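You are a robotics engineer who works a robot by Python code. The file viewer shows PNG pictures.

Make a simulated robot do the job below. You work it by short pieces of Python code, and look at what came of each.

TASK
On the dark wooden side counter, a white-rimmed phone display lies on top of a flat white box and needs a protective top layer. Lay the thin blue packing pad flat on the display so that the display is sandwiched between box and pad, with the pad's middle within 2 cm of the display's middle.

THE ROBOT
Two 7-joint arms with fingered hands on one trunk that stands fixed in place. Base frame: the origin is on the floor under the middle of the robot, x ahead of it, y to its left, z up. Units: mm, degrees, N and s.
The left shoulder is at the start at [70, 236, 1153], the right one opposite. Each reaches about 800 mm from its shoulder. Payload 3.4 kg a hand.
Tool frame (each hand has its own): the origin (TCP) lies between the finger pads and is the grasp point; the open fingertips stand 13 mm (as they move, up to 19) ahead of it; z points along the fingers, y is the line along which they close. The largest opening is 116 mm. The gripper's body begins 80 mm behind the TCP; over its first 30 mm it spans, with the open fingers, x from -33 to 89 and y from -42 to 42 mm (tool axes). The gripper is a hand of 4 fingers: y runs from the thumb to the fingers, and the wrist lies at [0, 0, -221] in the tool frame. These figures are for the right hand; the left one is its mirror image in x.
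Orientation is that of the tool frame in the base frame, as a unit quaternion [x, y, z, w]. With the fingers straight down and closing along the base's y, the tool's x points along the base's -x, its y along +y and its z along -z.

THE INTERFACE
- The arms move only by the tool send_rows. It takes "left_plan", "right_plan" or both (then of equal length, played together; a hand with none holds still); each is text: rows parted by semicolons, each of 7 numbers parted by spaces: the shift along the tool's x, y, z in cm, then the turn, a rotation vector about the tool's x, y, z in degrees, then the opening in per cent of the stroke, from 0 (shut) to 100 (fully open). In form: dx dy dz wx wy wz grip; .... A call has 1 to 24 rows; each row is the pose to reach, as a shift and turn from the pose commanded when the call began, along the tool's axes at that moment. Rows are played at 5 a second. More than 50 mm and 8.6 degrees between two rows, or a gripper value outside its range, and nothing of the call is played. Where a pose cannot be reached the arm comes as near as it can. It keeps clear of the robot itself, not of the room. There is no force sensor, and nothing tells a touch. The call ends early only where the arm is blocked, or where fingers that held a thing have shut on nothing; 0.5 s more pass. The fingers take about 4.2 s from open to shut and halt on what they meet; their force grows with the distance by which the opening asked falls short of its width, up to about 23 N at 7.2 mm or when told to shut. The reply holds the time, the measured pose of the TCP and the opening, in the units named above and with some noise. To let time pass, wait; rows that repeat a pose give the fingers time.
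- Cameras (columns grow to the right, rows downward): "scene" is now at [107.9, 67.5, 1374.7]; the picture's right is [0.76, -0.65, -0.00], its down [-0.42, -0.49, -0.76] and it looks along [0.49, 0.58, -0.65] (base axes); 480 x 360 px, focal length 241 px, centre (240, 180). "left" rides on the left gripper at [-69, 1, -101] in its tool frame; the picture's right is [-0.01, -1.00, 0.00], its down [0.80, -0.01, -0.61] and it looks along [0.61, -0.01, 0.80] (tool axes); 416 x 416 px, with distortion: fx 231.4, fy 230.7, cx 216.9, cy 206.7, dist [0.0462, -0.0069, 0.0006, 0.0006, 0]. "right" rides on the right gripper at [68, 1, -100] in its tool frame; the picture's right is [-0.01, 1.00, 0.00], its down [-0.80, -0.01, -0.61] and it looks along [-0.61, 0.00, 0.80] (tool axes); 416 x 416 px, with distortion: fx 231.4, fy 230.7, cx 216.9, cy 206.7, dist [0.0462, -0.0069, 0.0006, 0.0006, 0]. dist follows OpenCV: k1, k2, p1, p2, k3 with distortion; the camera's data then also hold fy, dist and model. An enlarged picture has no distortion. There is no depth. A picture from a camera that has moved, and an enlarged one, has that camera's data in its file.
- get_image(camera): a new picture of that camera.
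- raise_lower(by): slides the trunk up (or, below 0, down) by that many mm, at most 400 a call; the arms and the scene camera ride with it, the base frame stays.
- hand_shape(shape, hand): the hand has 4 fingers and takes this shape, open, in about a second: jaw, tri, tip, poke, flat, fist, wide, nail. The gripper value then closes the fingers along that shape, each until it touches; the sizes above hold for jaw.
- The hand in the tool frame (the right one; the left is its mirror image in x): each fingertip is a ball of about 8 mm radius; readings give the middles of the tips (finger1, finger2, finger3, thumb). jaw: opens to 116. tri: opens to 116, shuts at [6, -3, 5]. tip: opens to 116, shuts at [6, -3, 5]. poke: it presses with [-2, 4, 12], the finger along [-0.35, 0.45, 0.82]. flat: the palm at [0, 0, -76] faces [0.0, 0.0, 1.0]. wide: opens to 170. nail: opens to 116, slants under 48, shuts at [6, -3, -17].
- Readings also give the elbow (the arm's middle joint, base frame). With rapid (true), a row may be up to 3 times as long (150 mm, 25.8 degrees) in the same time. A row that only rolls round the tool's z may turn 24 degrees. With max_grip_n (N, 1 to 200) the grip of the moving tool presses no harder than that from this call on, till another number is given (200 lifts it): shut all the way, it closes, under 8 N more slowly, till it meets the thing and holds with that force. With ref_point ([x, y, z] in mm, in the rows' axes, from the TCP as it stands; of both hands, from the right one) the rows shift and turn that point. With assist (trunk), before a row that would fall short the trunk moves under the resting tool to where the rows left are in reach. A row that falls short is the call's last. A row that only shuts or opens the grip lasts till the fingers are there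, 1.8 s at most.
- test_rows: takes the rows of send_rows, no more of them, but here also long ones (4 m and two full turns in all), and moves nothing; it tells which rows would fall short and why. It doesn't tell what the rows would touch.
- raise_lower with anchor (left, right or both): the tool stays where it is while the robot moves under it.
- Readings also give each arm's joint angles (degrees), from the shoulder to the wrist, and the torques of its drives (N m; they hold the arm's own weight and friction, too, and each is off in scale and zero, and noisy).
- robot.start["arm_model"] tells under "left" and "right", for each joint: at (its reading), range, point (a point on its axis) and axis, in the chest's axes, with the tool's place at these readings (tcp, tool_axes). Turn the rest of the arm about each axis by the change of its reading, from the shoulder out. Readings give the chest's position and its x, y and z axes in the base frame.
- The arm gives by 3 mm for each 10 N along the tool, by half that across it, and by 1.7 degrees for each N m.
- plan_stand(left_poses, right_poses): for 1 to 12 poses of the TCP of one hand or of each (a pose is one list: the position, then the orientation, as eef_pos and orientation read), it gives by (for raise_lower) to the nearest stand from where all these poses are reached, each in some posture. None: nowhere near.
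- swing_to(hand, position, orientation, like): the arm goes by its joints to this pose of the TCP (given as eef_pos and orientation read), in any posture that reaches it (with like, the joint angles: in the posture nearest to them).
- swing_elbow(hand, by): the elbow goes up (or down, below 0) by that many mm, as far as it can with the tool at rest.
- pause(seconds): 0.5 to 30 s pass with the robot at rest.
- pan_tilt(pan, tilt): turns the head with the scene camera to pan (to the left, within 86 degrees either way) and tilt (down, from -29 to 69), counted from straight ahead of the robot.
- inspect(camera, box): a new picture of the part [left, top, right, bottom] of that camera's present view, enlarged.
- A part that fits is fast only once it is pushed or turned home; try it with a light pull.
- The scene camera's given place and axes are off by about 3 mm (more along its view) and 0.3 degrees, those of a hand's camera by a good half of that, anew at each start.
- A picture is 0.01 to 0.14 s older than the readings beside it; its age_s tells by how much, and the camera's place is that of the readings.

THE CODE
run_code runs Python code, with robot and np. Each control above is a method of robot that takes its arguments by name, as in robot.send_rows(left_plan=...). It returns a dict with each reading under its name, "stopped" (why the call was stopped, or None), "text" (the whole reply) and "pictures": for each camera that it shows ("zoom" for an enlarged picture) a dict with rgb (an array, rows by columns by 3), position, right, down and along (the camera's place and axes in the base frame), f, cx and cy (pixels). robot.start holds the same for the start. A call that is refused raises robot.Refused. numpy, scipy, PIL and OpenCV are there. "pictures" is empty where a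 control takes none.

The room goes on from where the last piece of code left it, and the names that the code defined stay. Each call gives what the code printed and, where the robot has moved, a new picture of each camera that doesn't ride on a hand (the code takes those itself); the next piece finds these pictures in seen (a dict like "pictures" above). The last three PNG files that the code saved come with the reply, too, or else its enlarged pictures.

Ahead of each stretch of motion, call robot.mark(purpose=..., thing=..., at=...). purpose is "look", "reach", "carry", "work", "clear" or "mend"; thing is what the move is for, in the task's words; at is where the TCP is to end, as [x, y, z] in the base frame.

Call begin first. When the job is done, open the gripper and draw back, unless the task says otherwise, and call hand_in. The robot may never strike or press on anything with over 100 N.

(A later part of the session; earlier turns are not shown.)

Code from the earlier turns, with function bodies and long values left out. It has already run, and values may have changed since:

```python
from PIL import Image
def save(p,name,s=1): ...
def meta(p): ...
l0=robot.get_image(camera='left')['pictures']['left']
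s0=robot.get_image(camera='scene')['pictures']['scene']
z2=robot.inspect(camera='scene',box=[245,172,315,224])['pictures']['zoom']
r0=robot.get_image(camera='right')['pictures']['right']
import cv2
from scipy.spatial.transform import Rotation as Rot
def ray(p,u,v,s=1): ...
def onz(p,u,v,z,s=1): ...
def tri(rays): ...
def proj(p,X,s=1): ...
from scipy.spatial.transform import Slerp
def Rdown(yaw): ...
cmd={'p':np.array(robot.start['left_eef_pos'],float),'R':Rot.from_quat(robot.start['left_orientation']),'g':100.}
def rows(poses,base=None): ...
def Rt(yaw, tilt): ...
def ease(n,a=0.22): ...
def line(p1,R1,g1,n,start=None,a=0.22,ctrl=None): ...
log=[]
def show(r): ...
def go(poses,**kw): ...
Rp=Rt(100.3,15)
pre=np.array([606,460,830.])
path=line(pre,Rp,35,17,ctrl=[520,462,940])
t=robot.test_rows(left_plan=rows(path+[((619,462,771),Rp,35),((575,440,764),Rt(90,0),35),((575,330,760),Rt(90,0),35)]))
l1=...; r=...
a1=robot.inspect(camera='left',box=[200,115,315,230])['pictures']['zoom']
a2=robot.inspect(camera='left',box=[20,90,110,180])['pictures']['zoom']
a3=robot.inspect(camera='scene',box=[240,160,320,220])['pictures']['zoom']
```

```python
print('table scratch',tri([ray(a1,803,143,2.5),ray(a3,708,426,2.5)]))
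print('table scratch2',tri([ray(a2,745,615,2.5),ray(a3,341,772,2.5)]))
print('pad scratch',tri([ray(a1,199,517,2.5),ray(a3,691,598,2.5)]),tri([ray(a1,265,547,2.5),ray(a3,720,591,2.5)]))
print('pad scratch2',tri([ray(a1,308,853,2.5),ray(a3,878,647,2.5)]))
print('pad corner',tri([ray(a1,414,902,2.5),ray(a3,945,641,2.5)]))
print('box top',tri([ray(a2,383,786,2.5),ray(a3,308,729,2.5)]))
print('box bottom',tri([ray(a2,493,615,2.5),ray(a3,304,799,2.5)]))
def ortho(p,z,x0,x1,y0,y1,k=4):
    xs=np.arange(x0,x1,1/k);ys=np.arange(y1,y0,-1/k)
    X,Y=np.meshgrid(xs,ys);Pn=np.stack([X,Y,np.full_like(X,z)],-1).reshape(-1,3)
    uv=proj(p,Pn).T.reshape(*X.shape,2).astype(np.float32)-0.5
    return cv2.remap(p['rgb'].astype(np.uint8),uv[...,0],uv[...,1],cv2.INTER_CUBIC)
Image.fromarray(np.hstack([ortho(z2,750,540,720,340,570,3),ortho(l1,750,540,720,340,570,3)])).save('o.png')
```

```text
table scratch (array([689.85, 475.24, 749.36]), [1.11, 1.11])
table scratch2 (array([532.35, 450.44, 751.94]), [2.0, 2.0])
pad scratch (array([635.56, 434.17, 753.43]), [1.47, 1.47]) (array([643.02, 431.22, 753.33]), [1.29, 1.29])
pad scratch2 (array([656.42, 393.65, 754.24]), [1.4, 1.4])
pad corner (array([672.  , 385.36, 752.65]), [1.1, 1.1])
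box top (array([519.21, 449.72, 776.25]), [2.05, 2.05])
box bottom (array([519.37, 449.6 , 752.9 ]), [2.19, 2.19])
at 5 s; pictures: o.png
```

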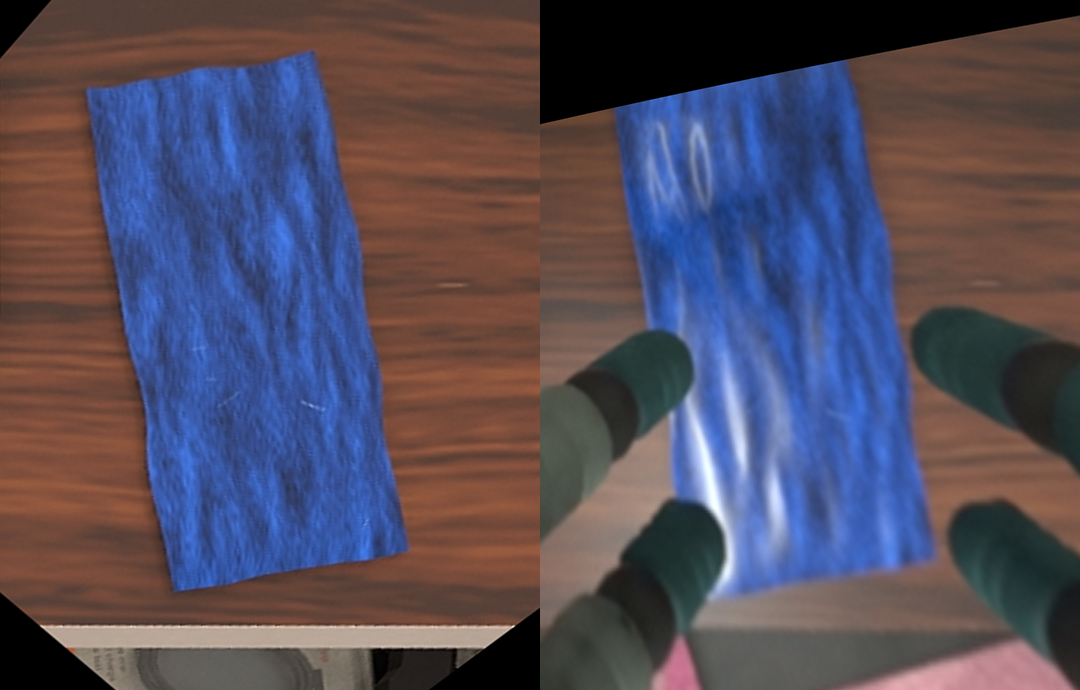

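```python
cmd['p']=np.array(r['left_eef_pos'],float); 
robot.mark(purpose='reach',thing='thin blue packing pad',at=[613,460,772.5])
r=go(line([613,460,772.5],Rp,35,7,a=0.45))
def look(box=[225,160,325,235],hand=True):
    global lh,sz
    lh=robot.get_image(camera='left')['pictures']['left']; save(lh,'lh.png',2.5)
    sz=robot.inspect(camera='scene',box=box)['pictures']['zoom']; save(sz,'sz.png',2.5)
    return lh,sz
l2,s2=look()
```

```text
stopped None t 7.1 pos [611.1 458.4 777.3] err [-1.9 -1.6  4.8] rot err [ 0.01  0.56 -0.22] open 40.1
 tips tool [[-18.9, 27.1, 3.7], [19.6, 26.3, 3.6], [19.1, -27.8, 5.1], [-18.9, -28.5, 4.4]]
 tips base [[582.9, 472.6, 767.0], [590.3, 434.8, 767.2], [642.2, 444.5, 779.3], [636.0, 482.0, 780.2]]
 q [49.7, 37.3, -31.9, 45.9, -133.5, 73.0, 3.3] tau [6.76, 1.33, 1.21, 1.55, 0.42, -0.21, 0.02] elbow [258.5, 387.6, 1024.7] chest [0.3, 0.0, 1154.3]
at 7 s; pictures: scene, lh.png, sz.png
```

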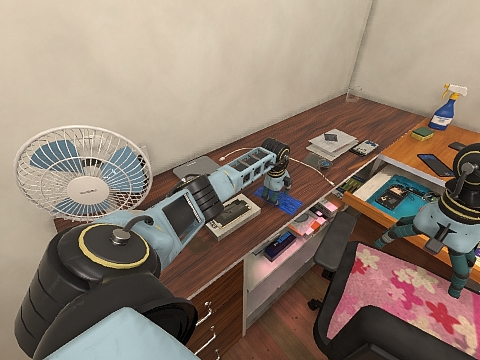

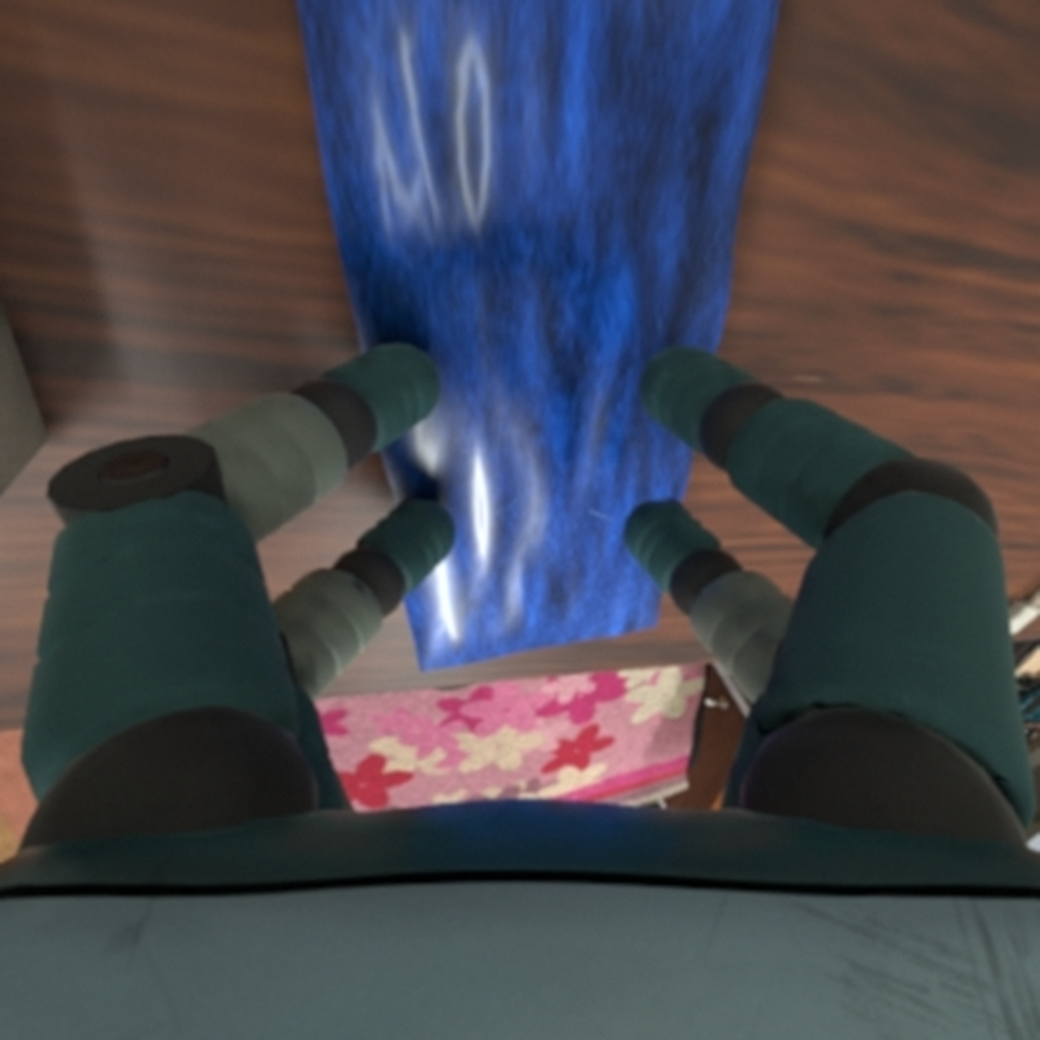

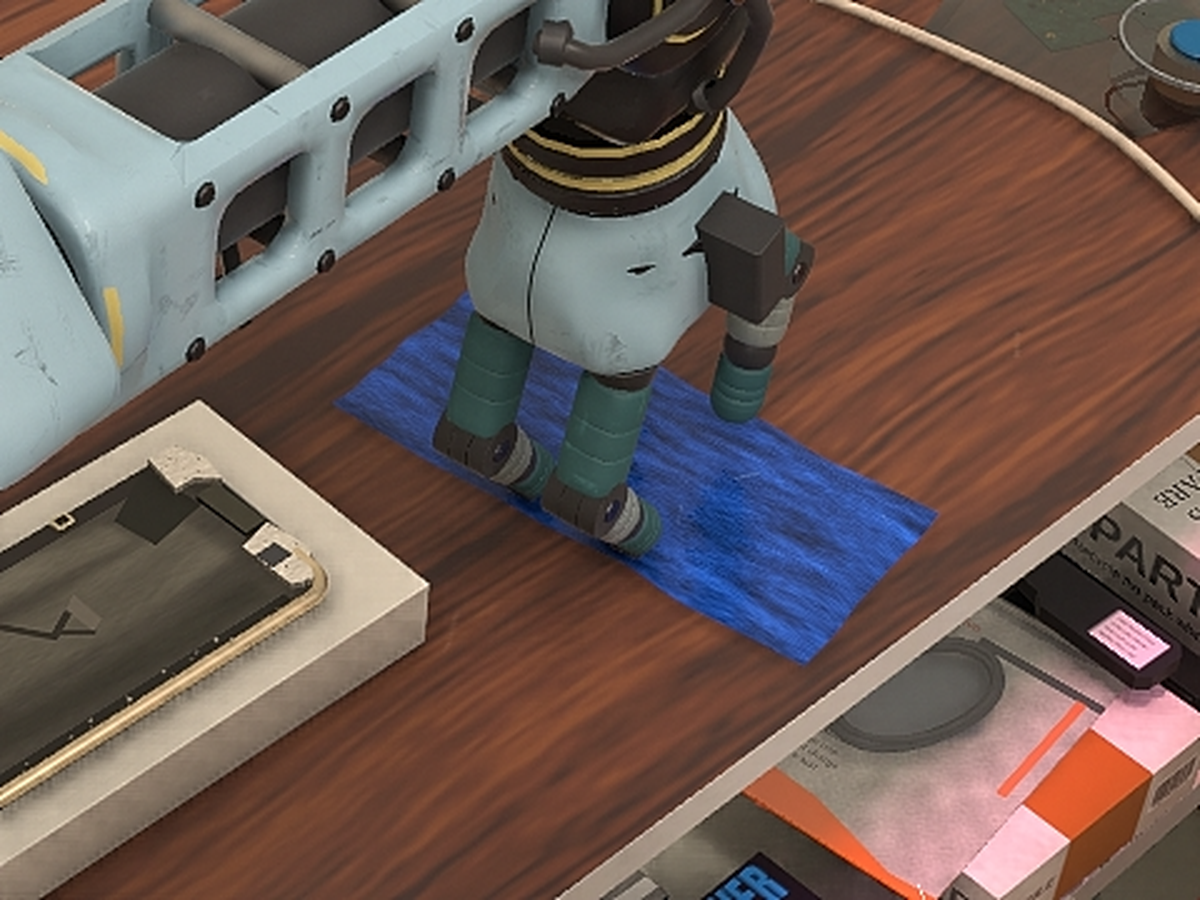

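```python
s2b=robot.inspect(camera='scene',box=[245,172,315,224])['pictures']['zoom']
Image.fromarray(np.hstack([ortho(z2,753,540,700,350,570,3),ortho(s2b,753,540,700,350,570,3),ortho(l2,753,540,700,350,570,3)])).save('o.png')
b1=robot.inspect(camera='scene',box=[256,188,290,213])['pictures']['zoom']; save(b1,'b1.png',2)
b2=robot.inspect(camera='left',box=[100,120,220,240])['pictures']['zoom']; save(b2,'b2.png',2.5)
print(tri([ray(a1,803,143,2.5),ray(l2,806,379,2.5)]))
print(tri([ray(a1,232,532,2.5),ray(l2,601,514,2.5)]))
print(tri([ray(a1,414,902,2.5),ray(l2,657,627,2.5)]))
print(tri([ray(a2,493,615,2.5),ray(l2,48,432,2.5)]))
```

```text
(array([684.44, 476.93, 755.11]), [0.31, 0.31])
(array([635.62, 436.95, 759.57]), [0.39, 0.39])
(array([666.25, 392.55, 760.57]), [0.32, 0.32])
(array([516.34, 449.26, 748.04]), [0.19, 0.19])
at 7 s; pictures: o.png, b1.png, b2.png
```

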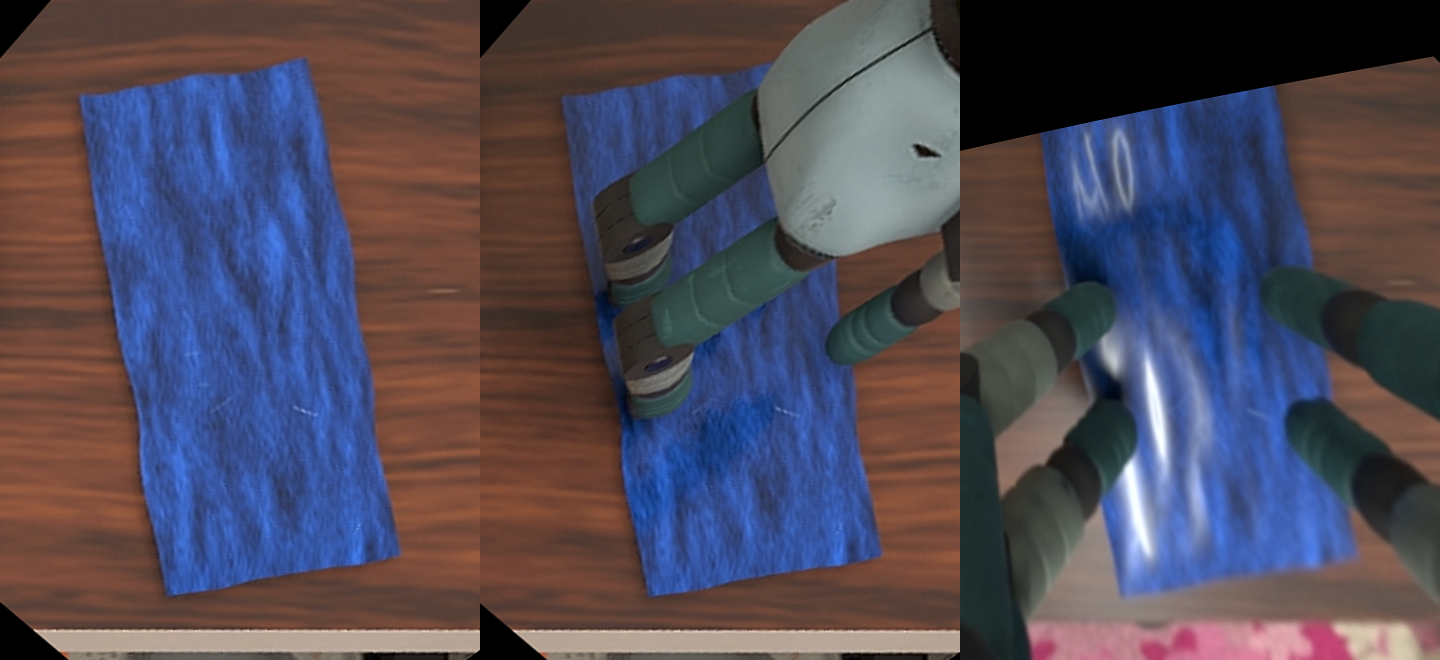

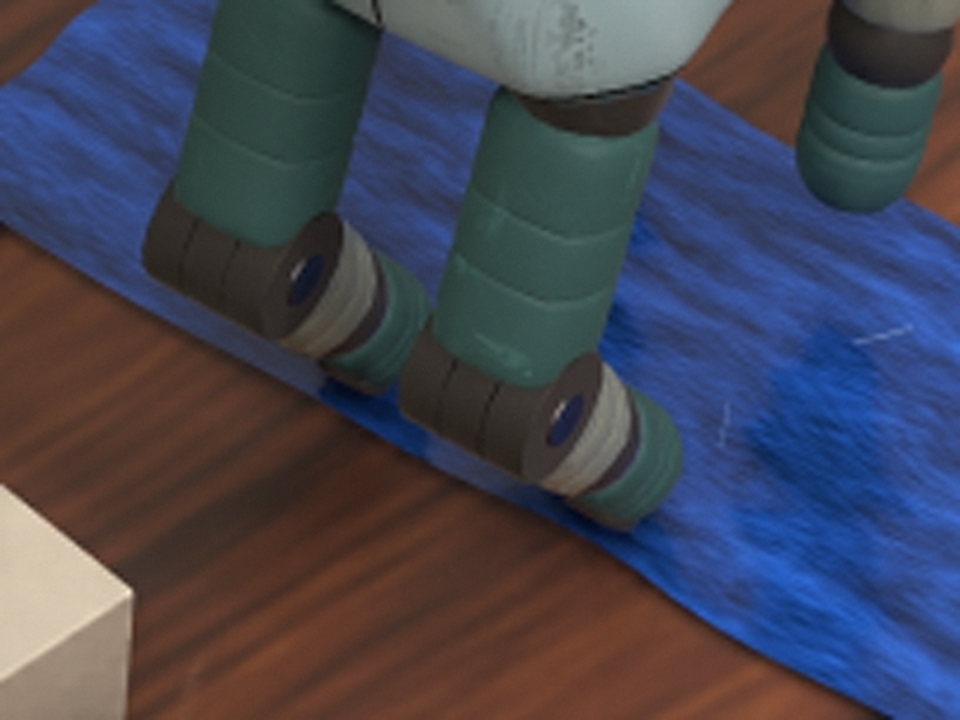

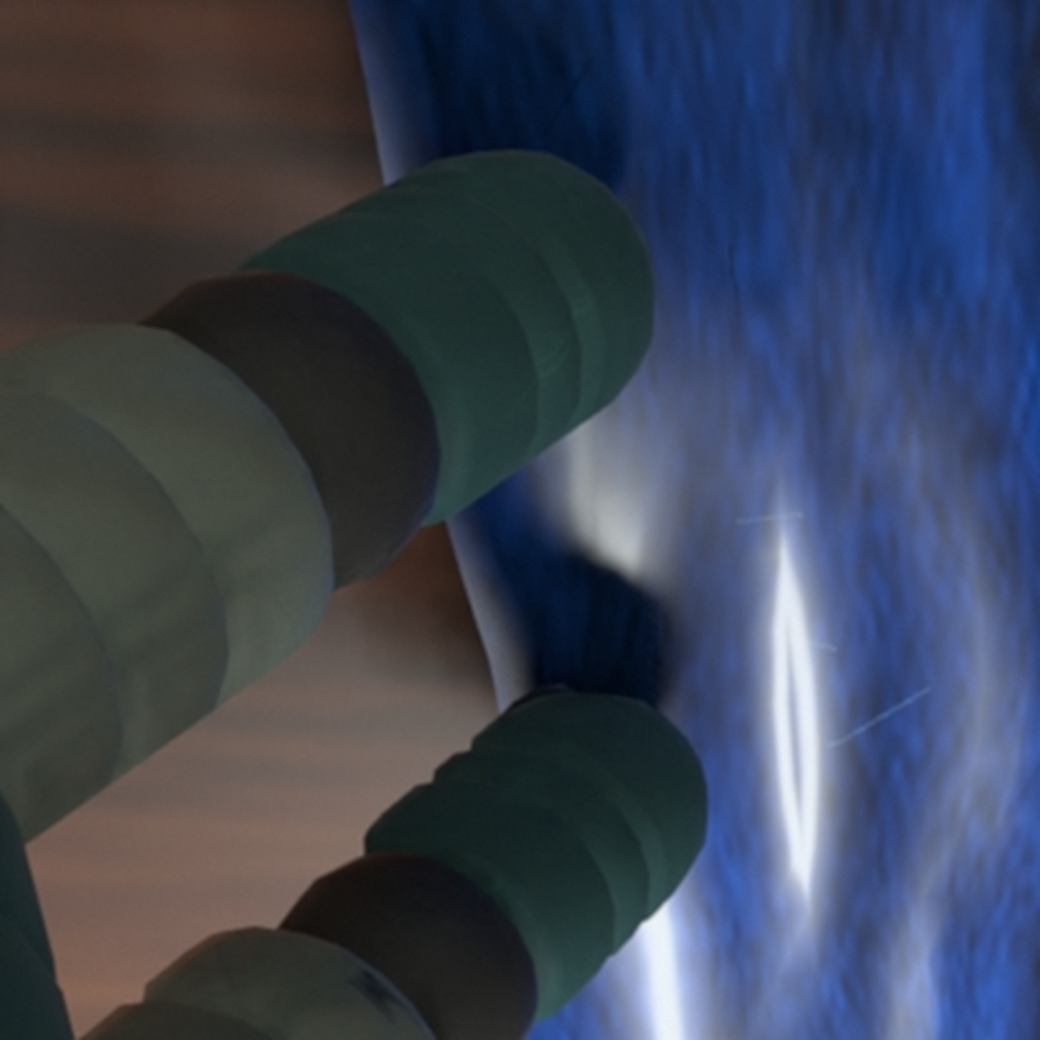

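```python
tipT=np.array([0,27.,4.])   # middle of the two touching tips, tool frame
c0=cmd['p']+cmd['R'].apply(tipT)
c1=c0+np.array([-24,-69,0])
def dragpose(s,dz=2.4):
    R=Rt(100.3-10.3*s,15); c=c0+(c1-c0)*np.array([s**1.5,s,0])+[0,0,dz]
    return (c-R.apply(tipT),R,35)
print(robot.test_rows(left_plan=rows([dragpose(s) for s in (0.3,0.6,1)]))['text'])
robot.mark(purpose='work',thing='thin blue packing pad',at=dragpose(1)[0].tolist())
r=go([dragpose(0.3*s) for s in ease(5,0.4)])
l3,s3=look()
Image.fromarray(np.hstack([ortho(z2,753,520,700,280,570,2.5),ortho(s3,753,520,700,280,570,2.5),ortho(l3,753,520,700,280,570,2.5)])).save('o.png')
```

```text
every row is in reach
left fingertips at the last pose, as now bent (base frame): [[564.0, 404.0, 763.0], [564.0, 366.0, 763.0], [618.0, 366.0, 777.0], [618.0, 404.0, 777.0]]
stopped None t 8.8 pos [609.7 437.  779. ] err [ 0.44 -0.97  4.1 ] rot err [0.1  0.1  0.08] open 40.0
 tips tool [[-19.1, 27.5, 5.1], [18.8, 27.7, 4.9], [19.1, -27.8, 5.1], [-18.9, -28.5, 4.4]]
 tips base [[582.2, 452.8, 767.0], [586.8, 415.1, 767.1], [640.1, 421.6, 781.2], [635.7, 459.4, 782.1]]
 q [46.4, 38.7, -32.2, 53.5, -132.9, 74.3, 5.3] tau [7.34, 1.45, 1.08, 2.22, 0.52, 0.39, 0.03] elbow [249.2, 395.7, 1016.4] chest [2.6, 0.9, 1154.0]
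at 9 s; pictures: scene, lh.png, sz.png, o.png
```

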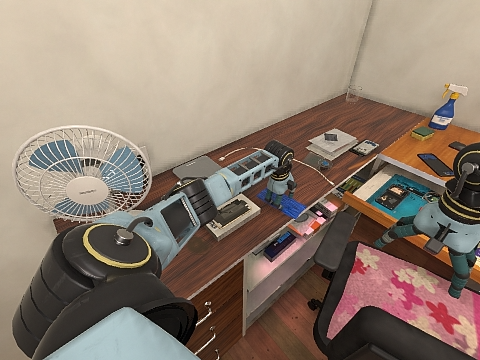

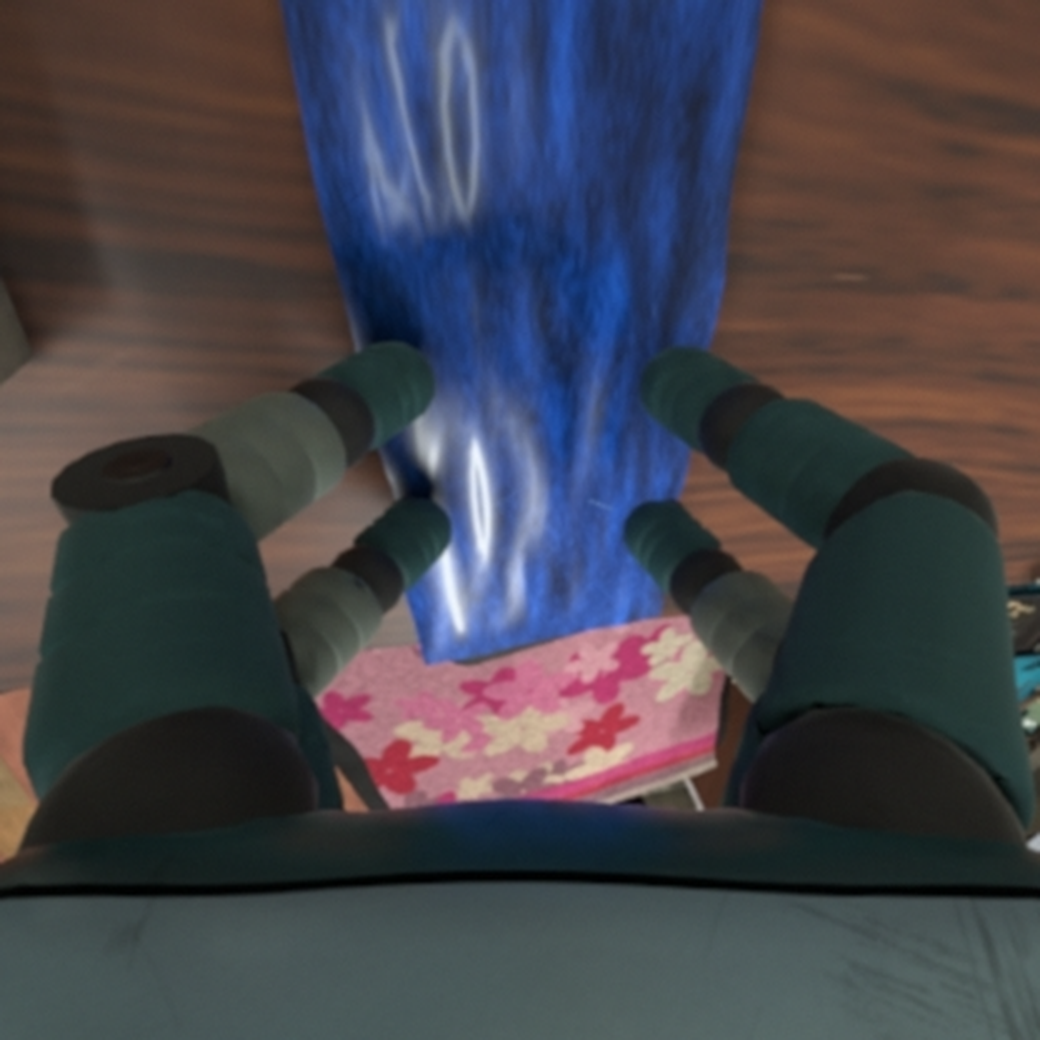

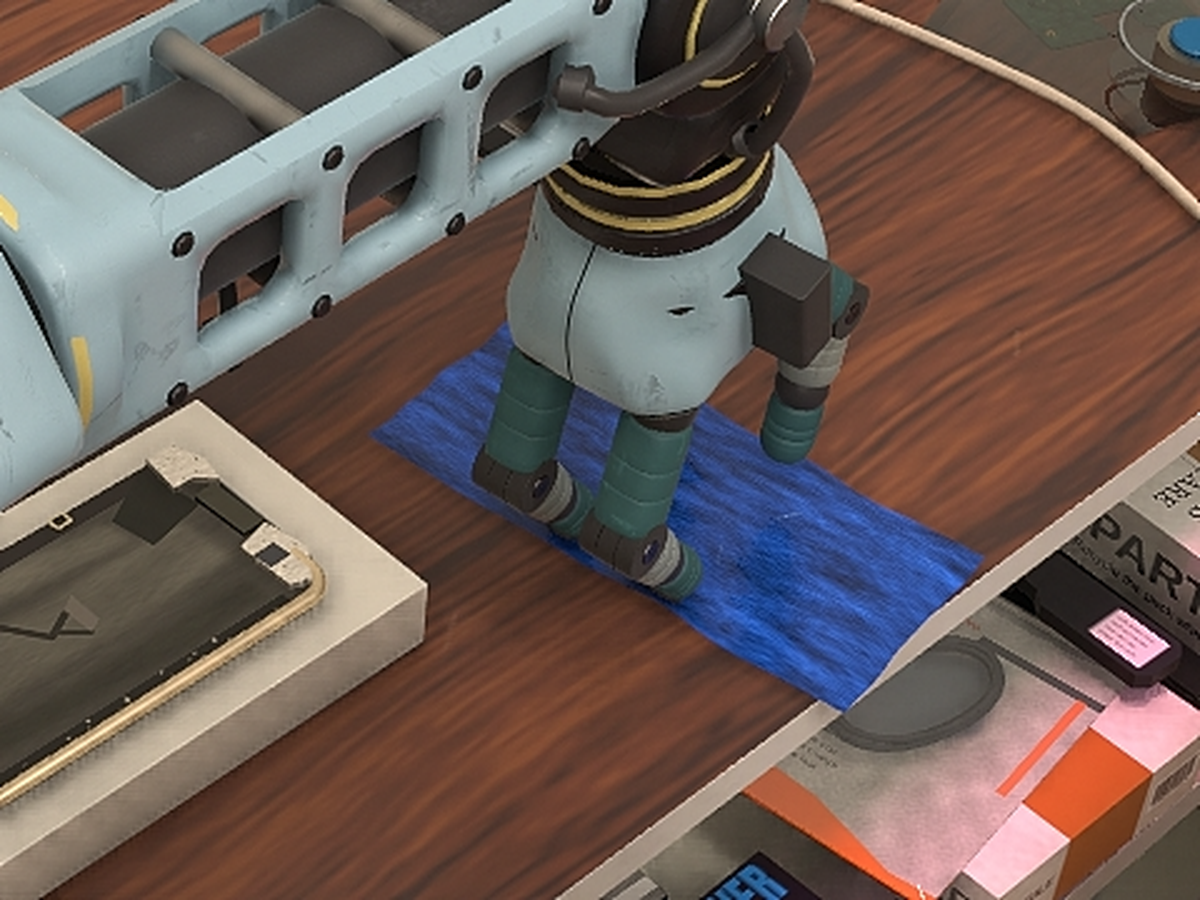

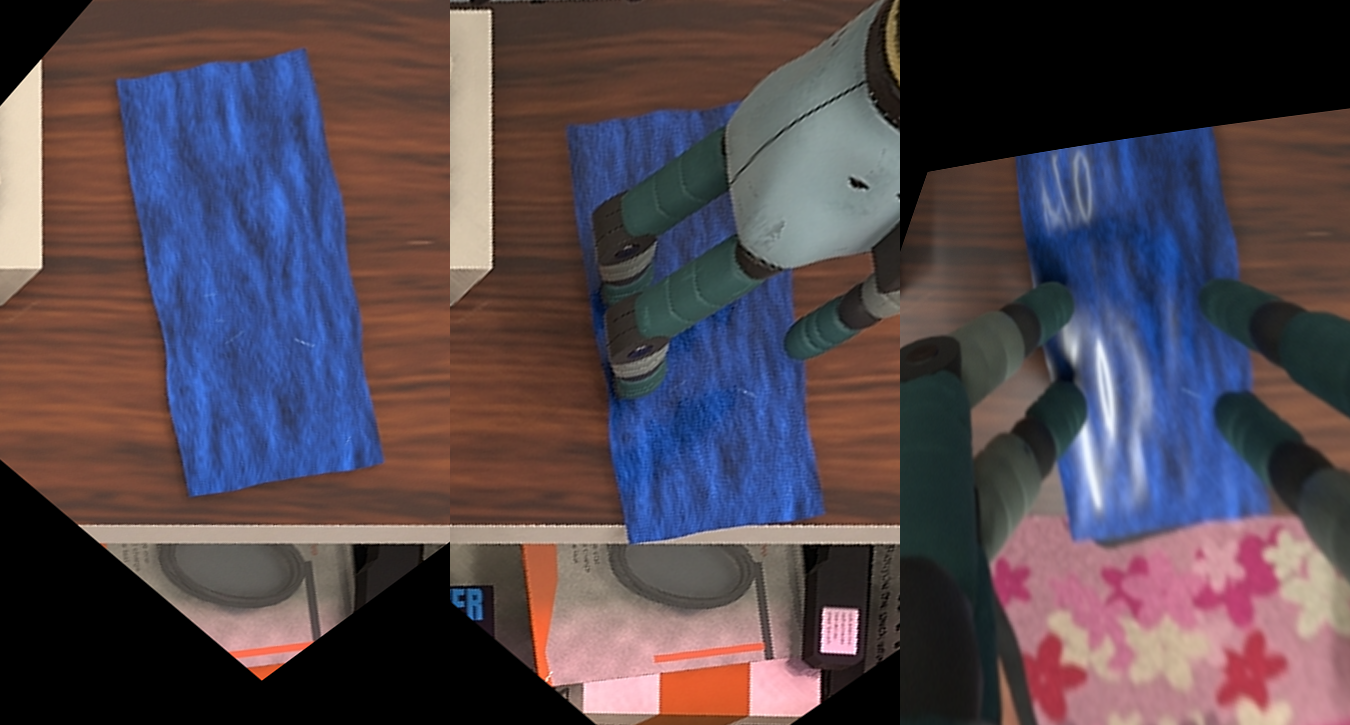

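```python
def dragpose2(u):
    s=0.3+0.7*u
    p,R,g=dragpose(s,dz=2.4+1.3*min(1,u*4))
    return (p+np.array([0,-7*u,0]),R,g)
robot.mark(purpose='work',thing='thin blue packing pad',at=dragpose2(1)[0].tolist())
r=go([dragpose2(u) for u in ease(9,0.3)])
l4,s4=look([235,170,335,245])
Image.fromarray(np.hstack([ortho(s4,753,500,700,270,520,3),ortho(l4,753,500,700,270,520,3)])).save('o.png')
```

```text
stopped None t 11.0 pos [589.4 378.3 776.8] err [-0.   -1.22  0.6 ] rot err [0.15 0.38 0.1 ] open 40.7
 tips tool [[-18.4, 29.3, 4.9], [19.6, 28.3, 4.3], [19.1, -27.8, 5.1], [-18.9, -28.5, 4.4]]
 tips base [[562.3, 396.7, 764.7], [563.1, 358.7, 765.4], [617.6, 359.2, 778.8], [618.1, 397.2, 779.8]]
 q [38.7, 40.0, -31.5, 69.6, -133.4, 78.1, 8.9] tau [11.69, 4.48, 4.24, 3.6, 0.08, -0.16, -0.01] elbow [227.0, 400.1, 997.0] chest [3.5, 2.4, 1153.1]
at 11 s; pictures: scene, lh.png, sz.png, o.png
```

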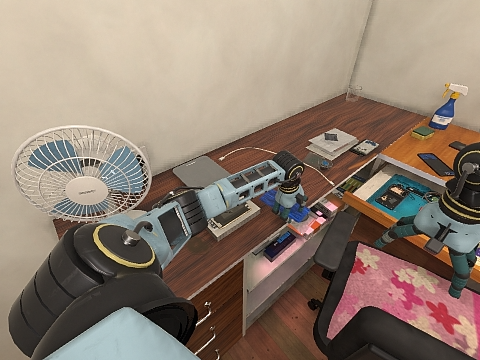

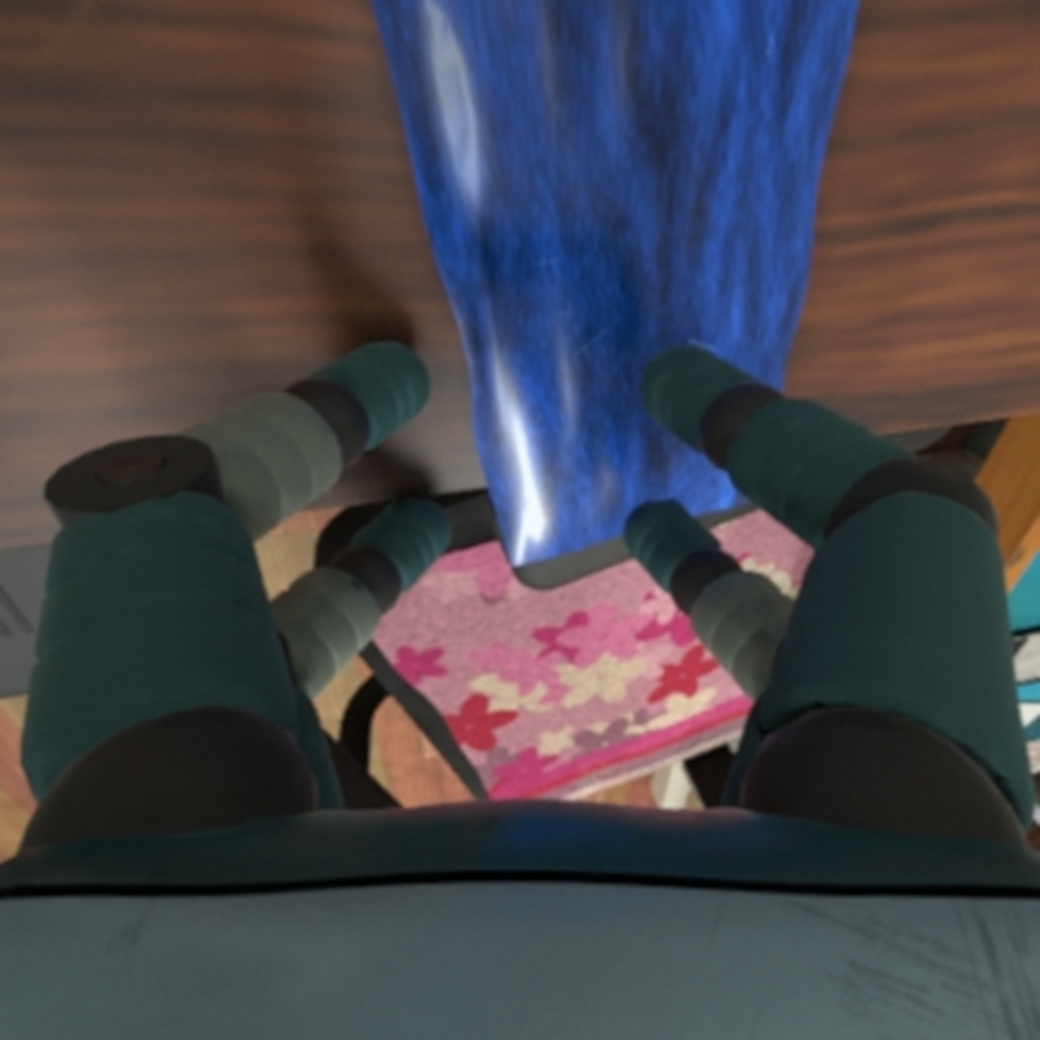

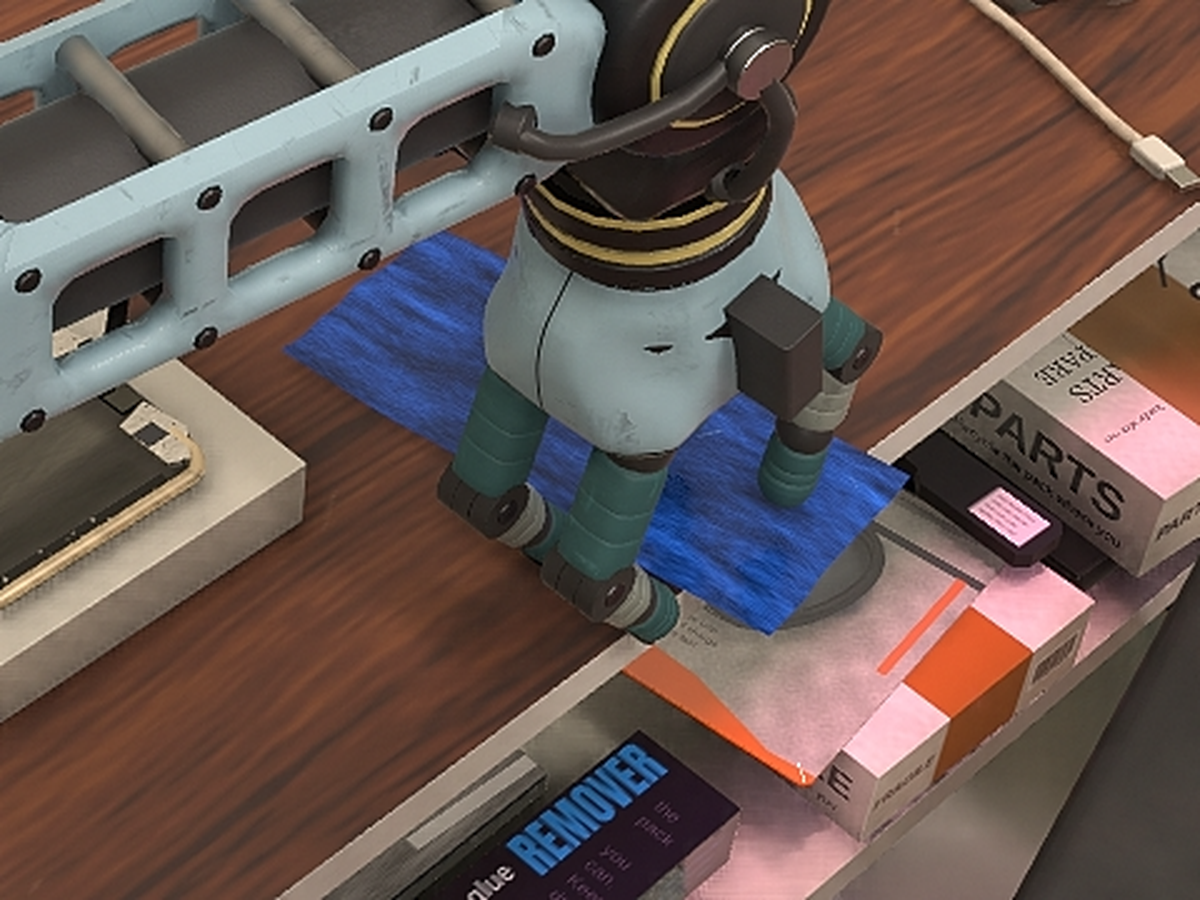

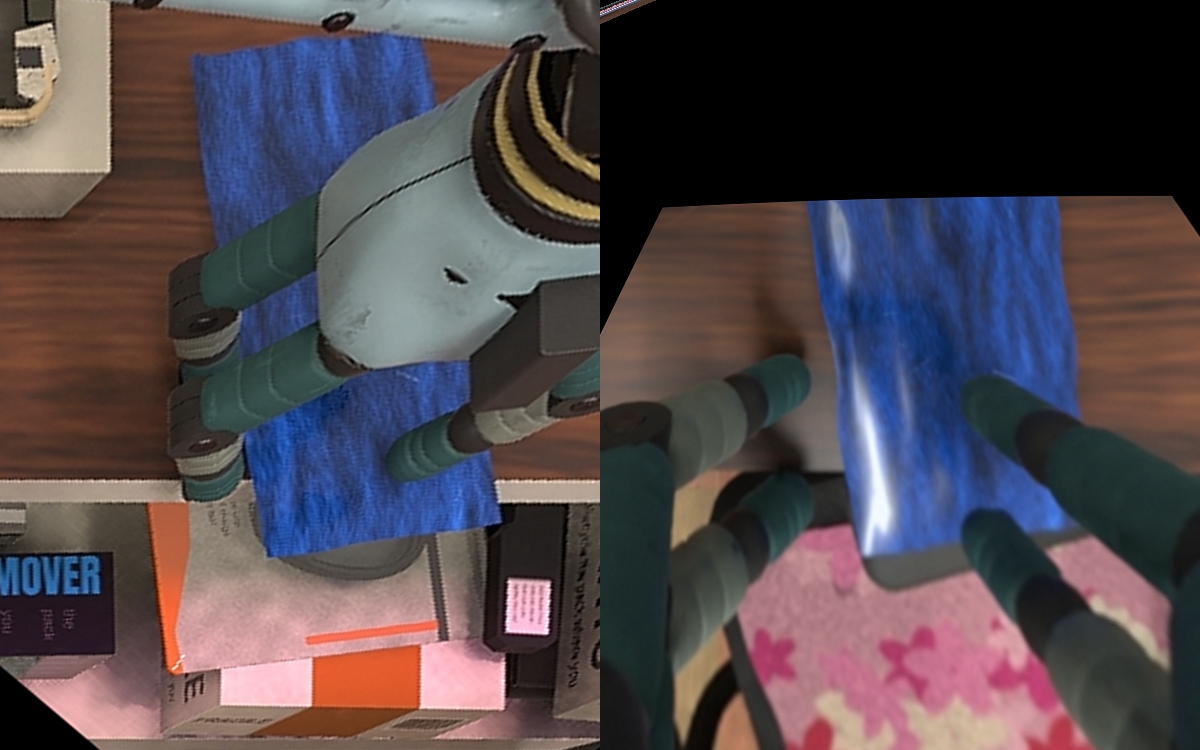

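```python
def bez(pts,R1,g1,n,a=0.3,start=None,gprof=None,rprof=None):
    st=start or cmd
    sl=Slerp([0,1],Rot.concatenate([st['R'],R1])); out=[]
    for i,s in enumerate(ease(n,a)):
        s=min(s,1.); q=[st['p']]+[np.array(p,float) for p in pts]
        while len(q)>1: q=[(1-s)*q[j]+s*q[j+1] for j in range(len(q)-1)]
        u=(i+1)/n
        out.append((q[0],sl(rprof(s) if rprof else s),st['g']+(g1-st['g'])*(gprof(u) if gprof else u)))
    return out
Ra=Rt(98.5,15); pa=np.array([604,433,765.0])-Ra.apply(tipT)
Rb=Rt(91,15);   pb=np.array([582,396,765.0])-Rb.apply(tipT)
print(cmd['p'],pa,pb)
hop=bez([cmd['p']+[0,3,22],pa+[0,0,22],pa],Ra,35,9)
print(robot.test_rows(left_plan=rows(hop+[(pb,Rb,35)]))['text'])
robot.mark(purpose='mend',thing='thin blue packing pad',at=pa.tolist())
r=go(hop)
l5a=robot.get_image(camera='left')['pictures']['left']
robot.mark(purpose='work',thing='thin blue packing pad',at=pb.tolist())
r=go(line(pb,Rb,35,8,a=0.3))
l5,s5=look([235,170,335,245])
Image.fromarray(np.hstack([ortho(l5a,753,520,680,270,520,3),ortho(s5,753,520,680,270,520,3),ortho(l5,753,520,680,270,520,3)])).save('o.png')
```

```text
[589.4  379.52 776.2 ] [628.77 436.7  775.85] [607.04 396.44 775.85]
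every row is in reach
left fingertips at the last pose, as now bent (base frame): [[580.0, 413.0, 763.0], [581.0, 375.0, 764.0], [636.0, 376.0, 778.0], [635.0, 414.0, 778.0]]
stopped None t 13.4 pos [628.2 435.6 778.6] err [-0.57 -1.1   2.75] rot err [-0.01  0.16  0.17] open 40.4
 tips tool [[-19.4, 26.8, 4.7], [19.6, 28.3, 4.3], [19.1, -27.8, 5.1], [-18.9, -28.5, 4.4]]
 tips base [[600.9, 451.1, 767.2], [605.2, 412.3, 767.2], [658.9, 421.0, 780.8], [653.7, 458.6, 781.6]]
 q [52.1, 33.8, -32.6, 43.1, -135.2, 72.4, 3.0] tau [11.44, 2.09, 1.94, 2.07, -0.01, -0.38, -0.02] elbow [272.0, 375.2, 1030.0] chest [2.9, 1.3, 1153.4]
stopped None t 15.6 pos [606.8 395.9 779.1] err [-0.24 -0.54  3.25] rot err [0.33 0.21 0.19] open 41.3
 tips tool [[-18.8, 29.3, 4.4], [18.5, 28.0, 4.2], [19.1, -27.8, 5.1], [-18.9, -28.5, 4.4]]
 tips base [[579.2, 414.2, 767.5], [581.2, 376.9, 767.8], [635.4, 377.4, 781.2], [635.1, 415.4, 782.2]]
 q [44.0, 38.1, -33.0, 60.5, -133.1, 76.2, 5.2] tau [9.57, 2.39, 1.91, 1.81, 0.21, 0.31, -0.04] elbow [245.7, 393.3, 1007.0] chest [3.4, 1.5, 1153.4]
at 16 s; pictures: scene, lh.png, sz.png, o.png
```

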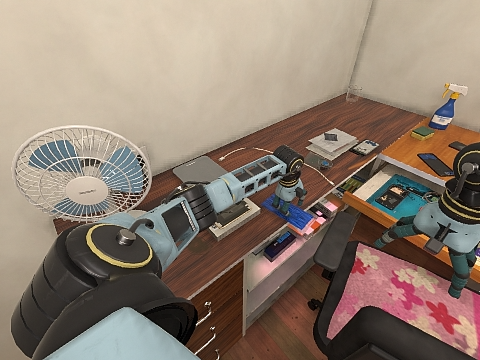

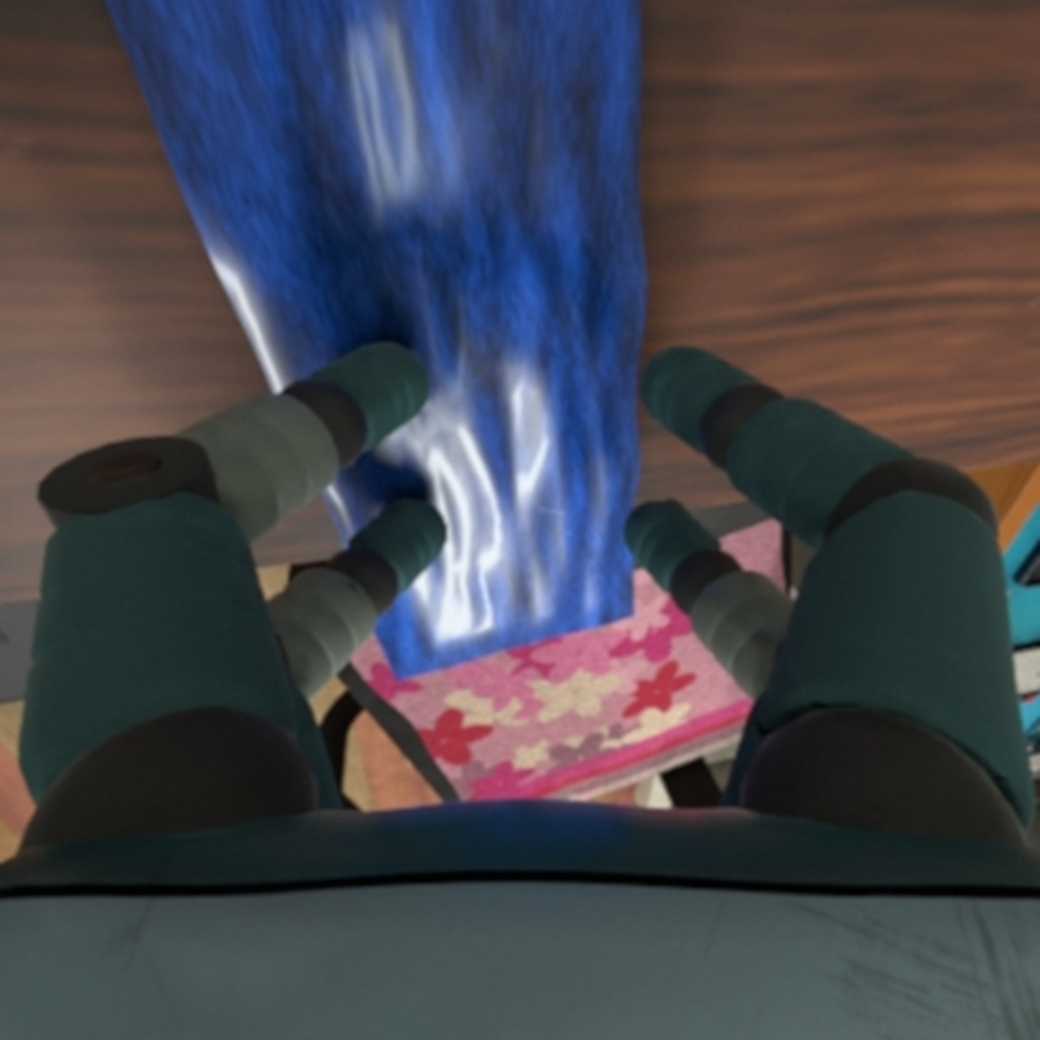

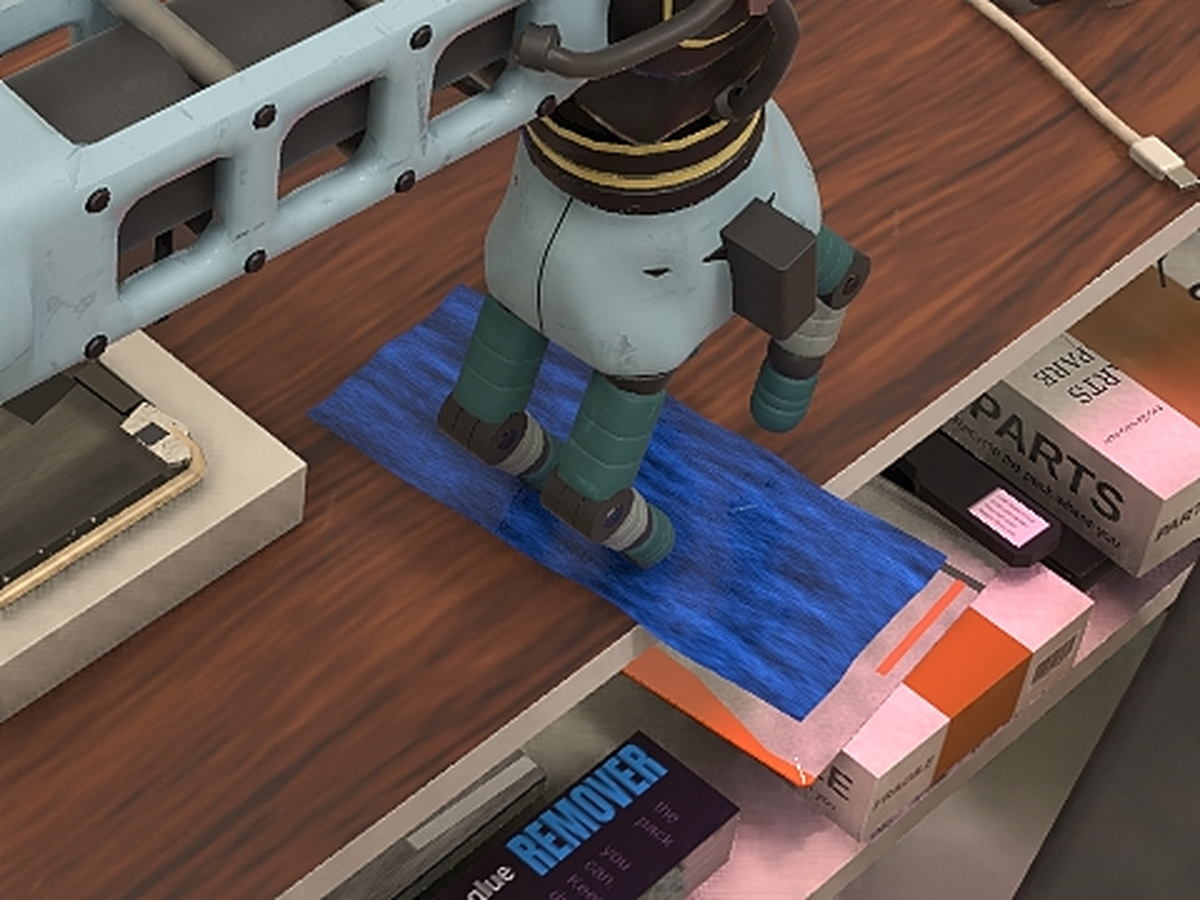

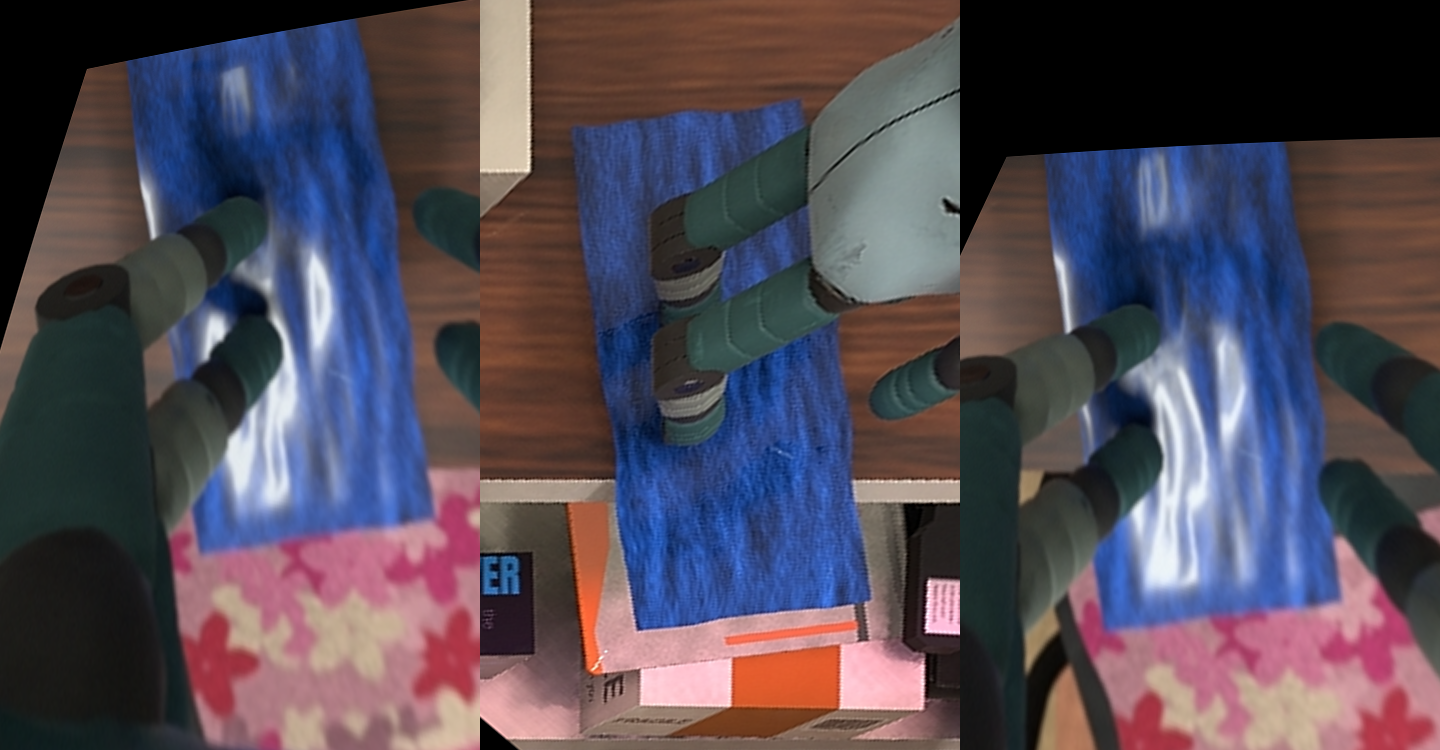

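```python
Rg=Rt(97.6,0)
for p in [(599,390,762),(599,390,800)]:
    print(robot.test_rows(left_plan=rows([(p,Rg,82)]))['text'])
for y2 in (0,179.9):
    print(y2,robot.test_rows(left_plan=rows([((599,390,762),Rg,82),((590,395,830),Rg,82),((431,499,830),Rdown(y2),82),((431,499,793),Rdown(y2),82)]))['text'])
pg=np.array([599,390,782.])
path=bez([cmd['p']+[0,0,16],pg+[0,0,12],pg],Rg,83,12,gprof=lambda u:max(0,(u-0.09)/0.91))
t=robot.test_rows(left_plan=rows(path+[((599,390,762),Rg,83)]))['text'];print(t)
if 'every row is in reach' in t:
    robot.mark(purpose='reach',thing='thin blue packing pad',at=[599,390,764])
    r=go(path)
    l6,s6=look([235,170,335,245])
    Image.fromarray(np.hstack([ortho(s6,754,520,680,270,520,3),ortho(l6,754,520,680,270,520,3)])).save('o.png')
```

```text
every row is in reach
left fingertips at the last pose, as now bent (base frame): [[568.0, 403.0, 757.0], [573.0, 366.0, 757.0], [629.0, 373.0, 756.0], [624.0, 411.0, 756.0]]
every row is in reach
left fingertips at the last pose, as now bent (base frame): [[568.0, 403.0, 795.0], [573.0, 366.0, 795.0], [629.0, 373.0, 794.0], [624.0, 411.0, 794.0]]
0 every row is in reach
left fingertips at the last pose, as now bent (base frame): [[450.0, 526.0, 789.0], [412.0, 526.0, 789.0], [412.0, 469.0, 788.0], [450.0, 469.0, 788.0]]
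179.9 every row is in reach
left fingertips at the last pose, as now bent (base frame): [[412.0, 468.0, 789.0], [450.0, 468.0, 789.0], [450.0, 525.0, 788.0], [412.0, 525.0, 788.0]]
every row is in reach
left fingertips at the last pose, as now bent (base frame): [[568.0, 403.0, 757.0], [573.0, 366.0, 757.0], [629.0, 373.0, 756.0], [624.0, 411.0, 756.0]]
stopped None t 18.3 pos [598.9 388.1 781. ] err [-0.1 -1.9 -1. ] rot err [-0.15 -0.17  0.27] open 96.6
 tips tool [[-19.5, 55.7, 5.2], [19.1, 55.8, 5.1], [20.1, -55.9, 5.2], [-17.9, -55.7, 4.4]]
 tips base [[541.1, 399.8, 775.6], [546.3, 361.5, 775.8], [657.0, 375.8, 776.0], [651.6, 413.4, 776.7]]
 q [59.0, 27.7, -37.6, 35.6, -134.4, 86.4, 4.2] tau [15.08, 1.79, 2.2, 3.31, -0.14, 0.03, -0.04] elbow [293.9, 346.2, 1043.0] chest [4.9, 1.1, 1154.5]
at 18 s; pictures: scene, lh.png, sz.png, o.png
```

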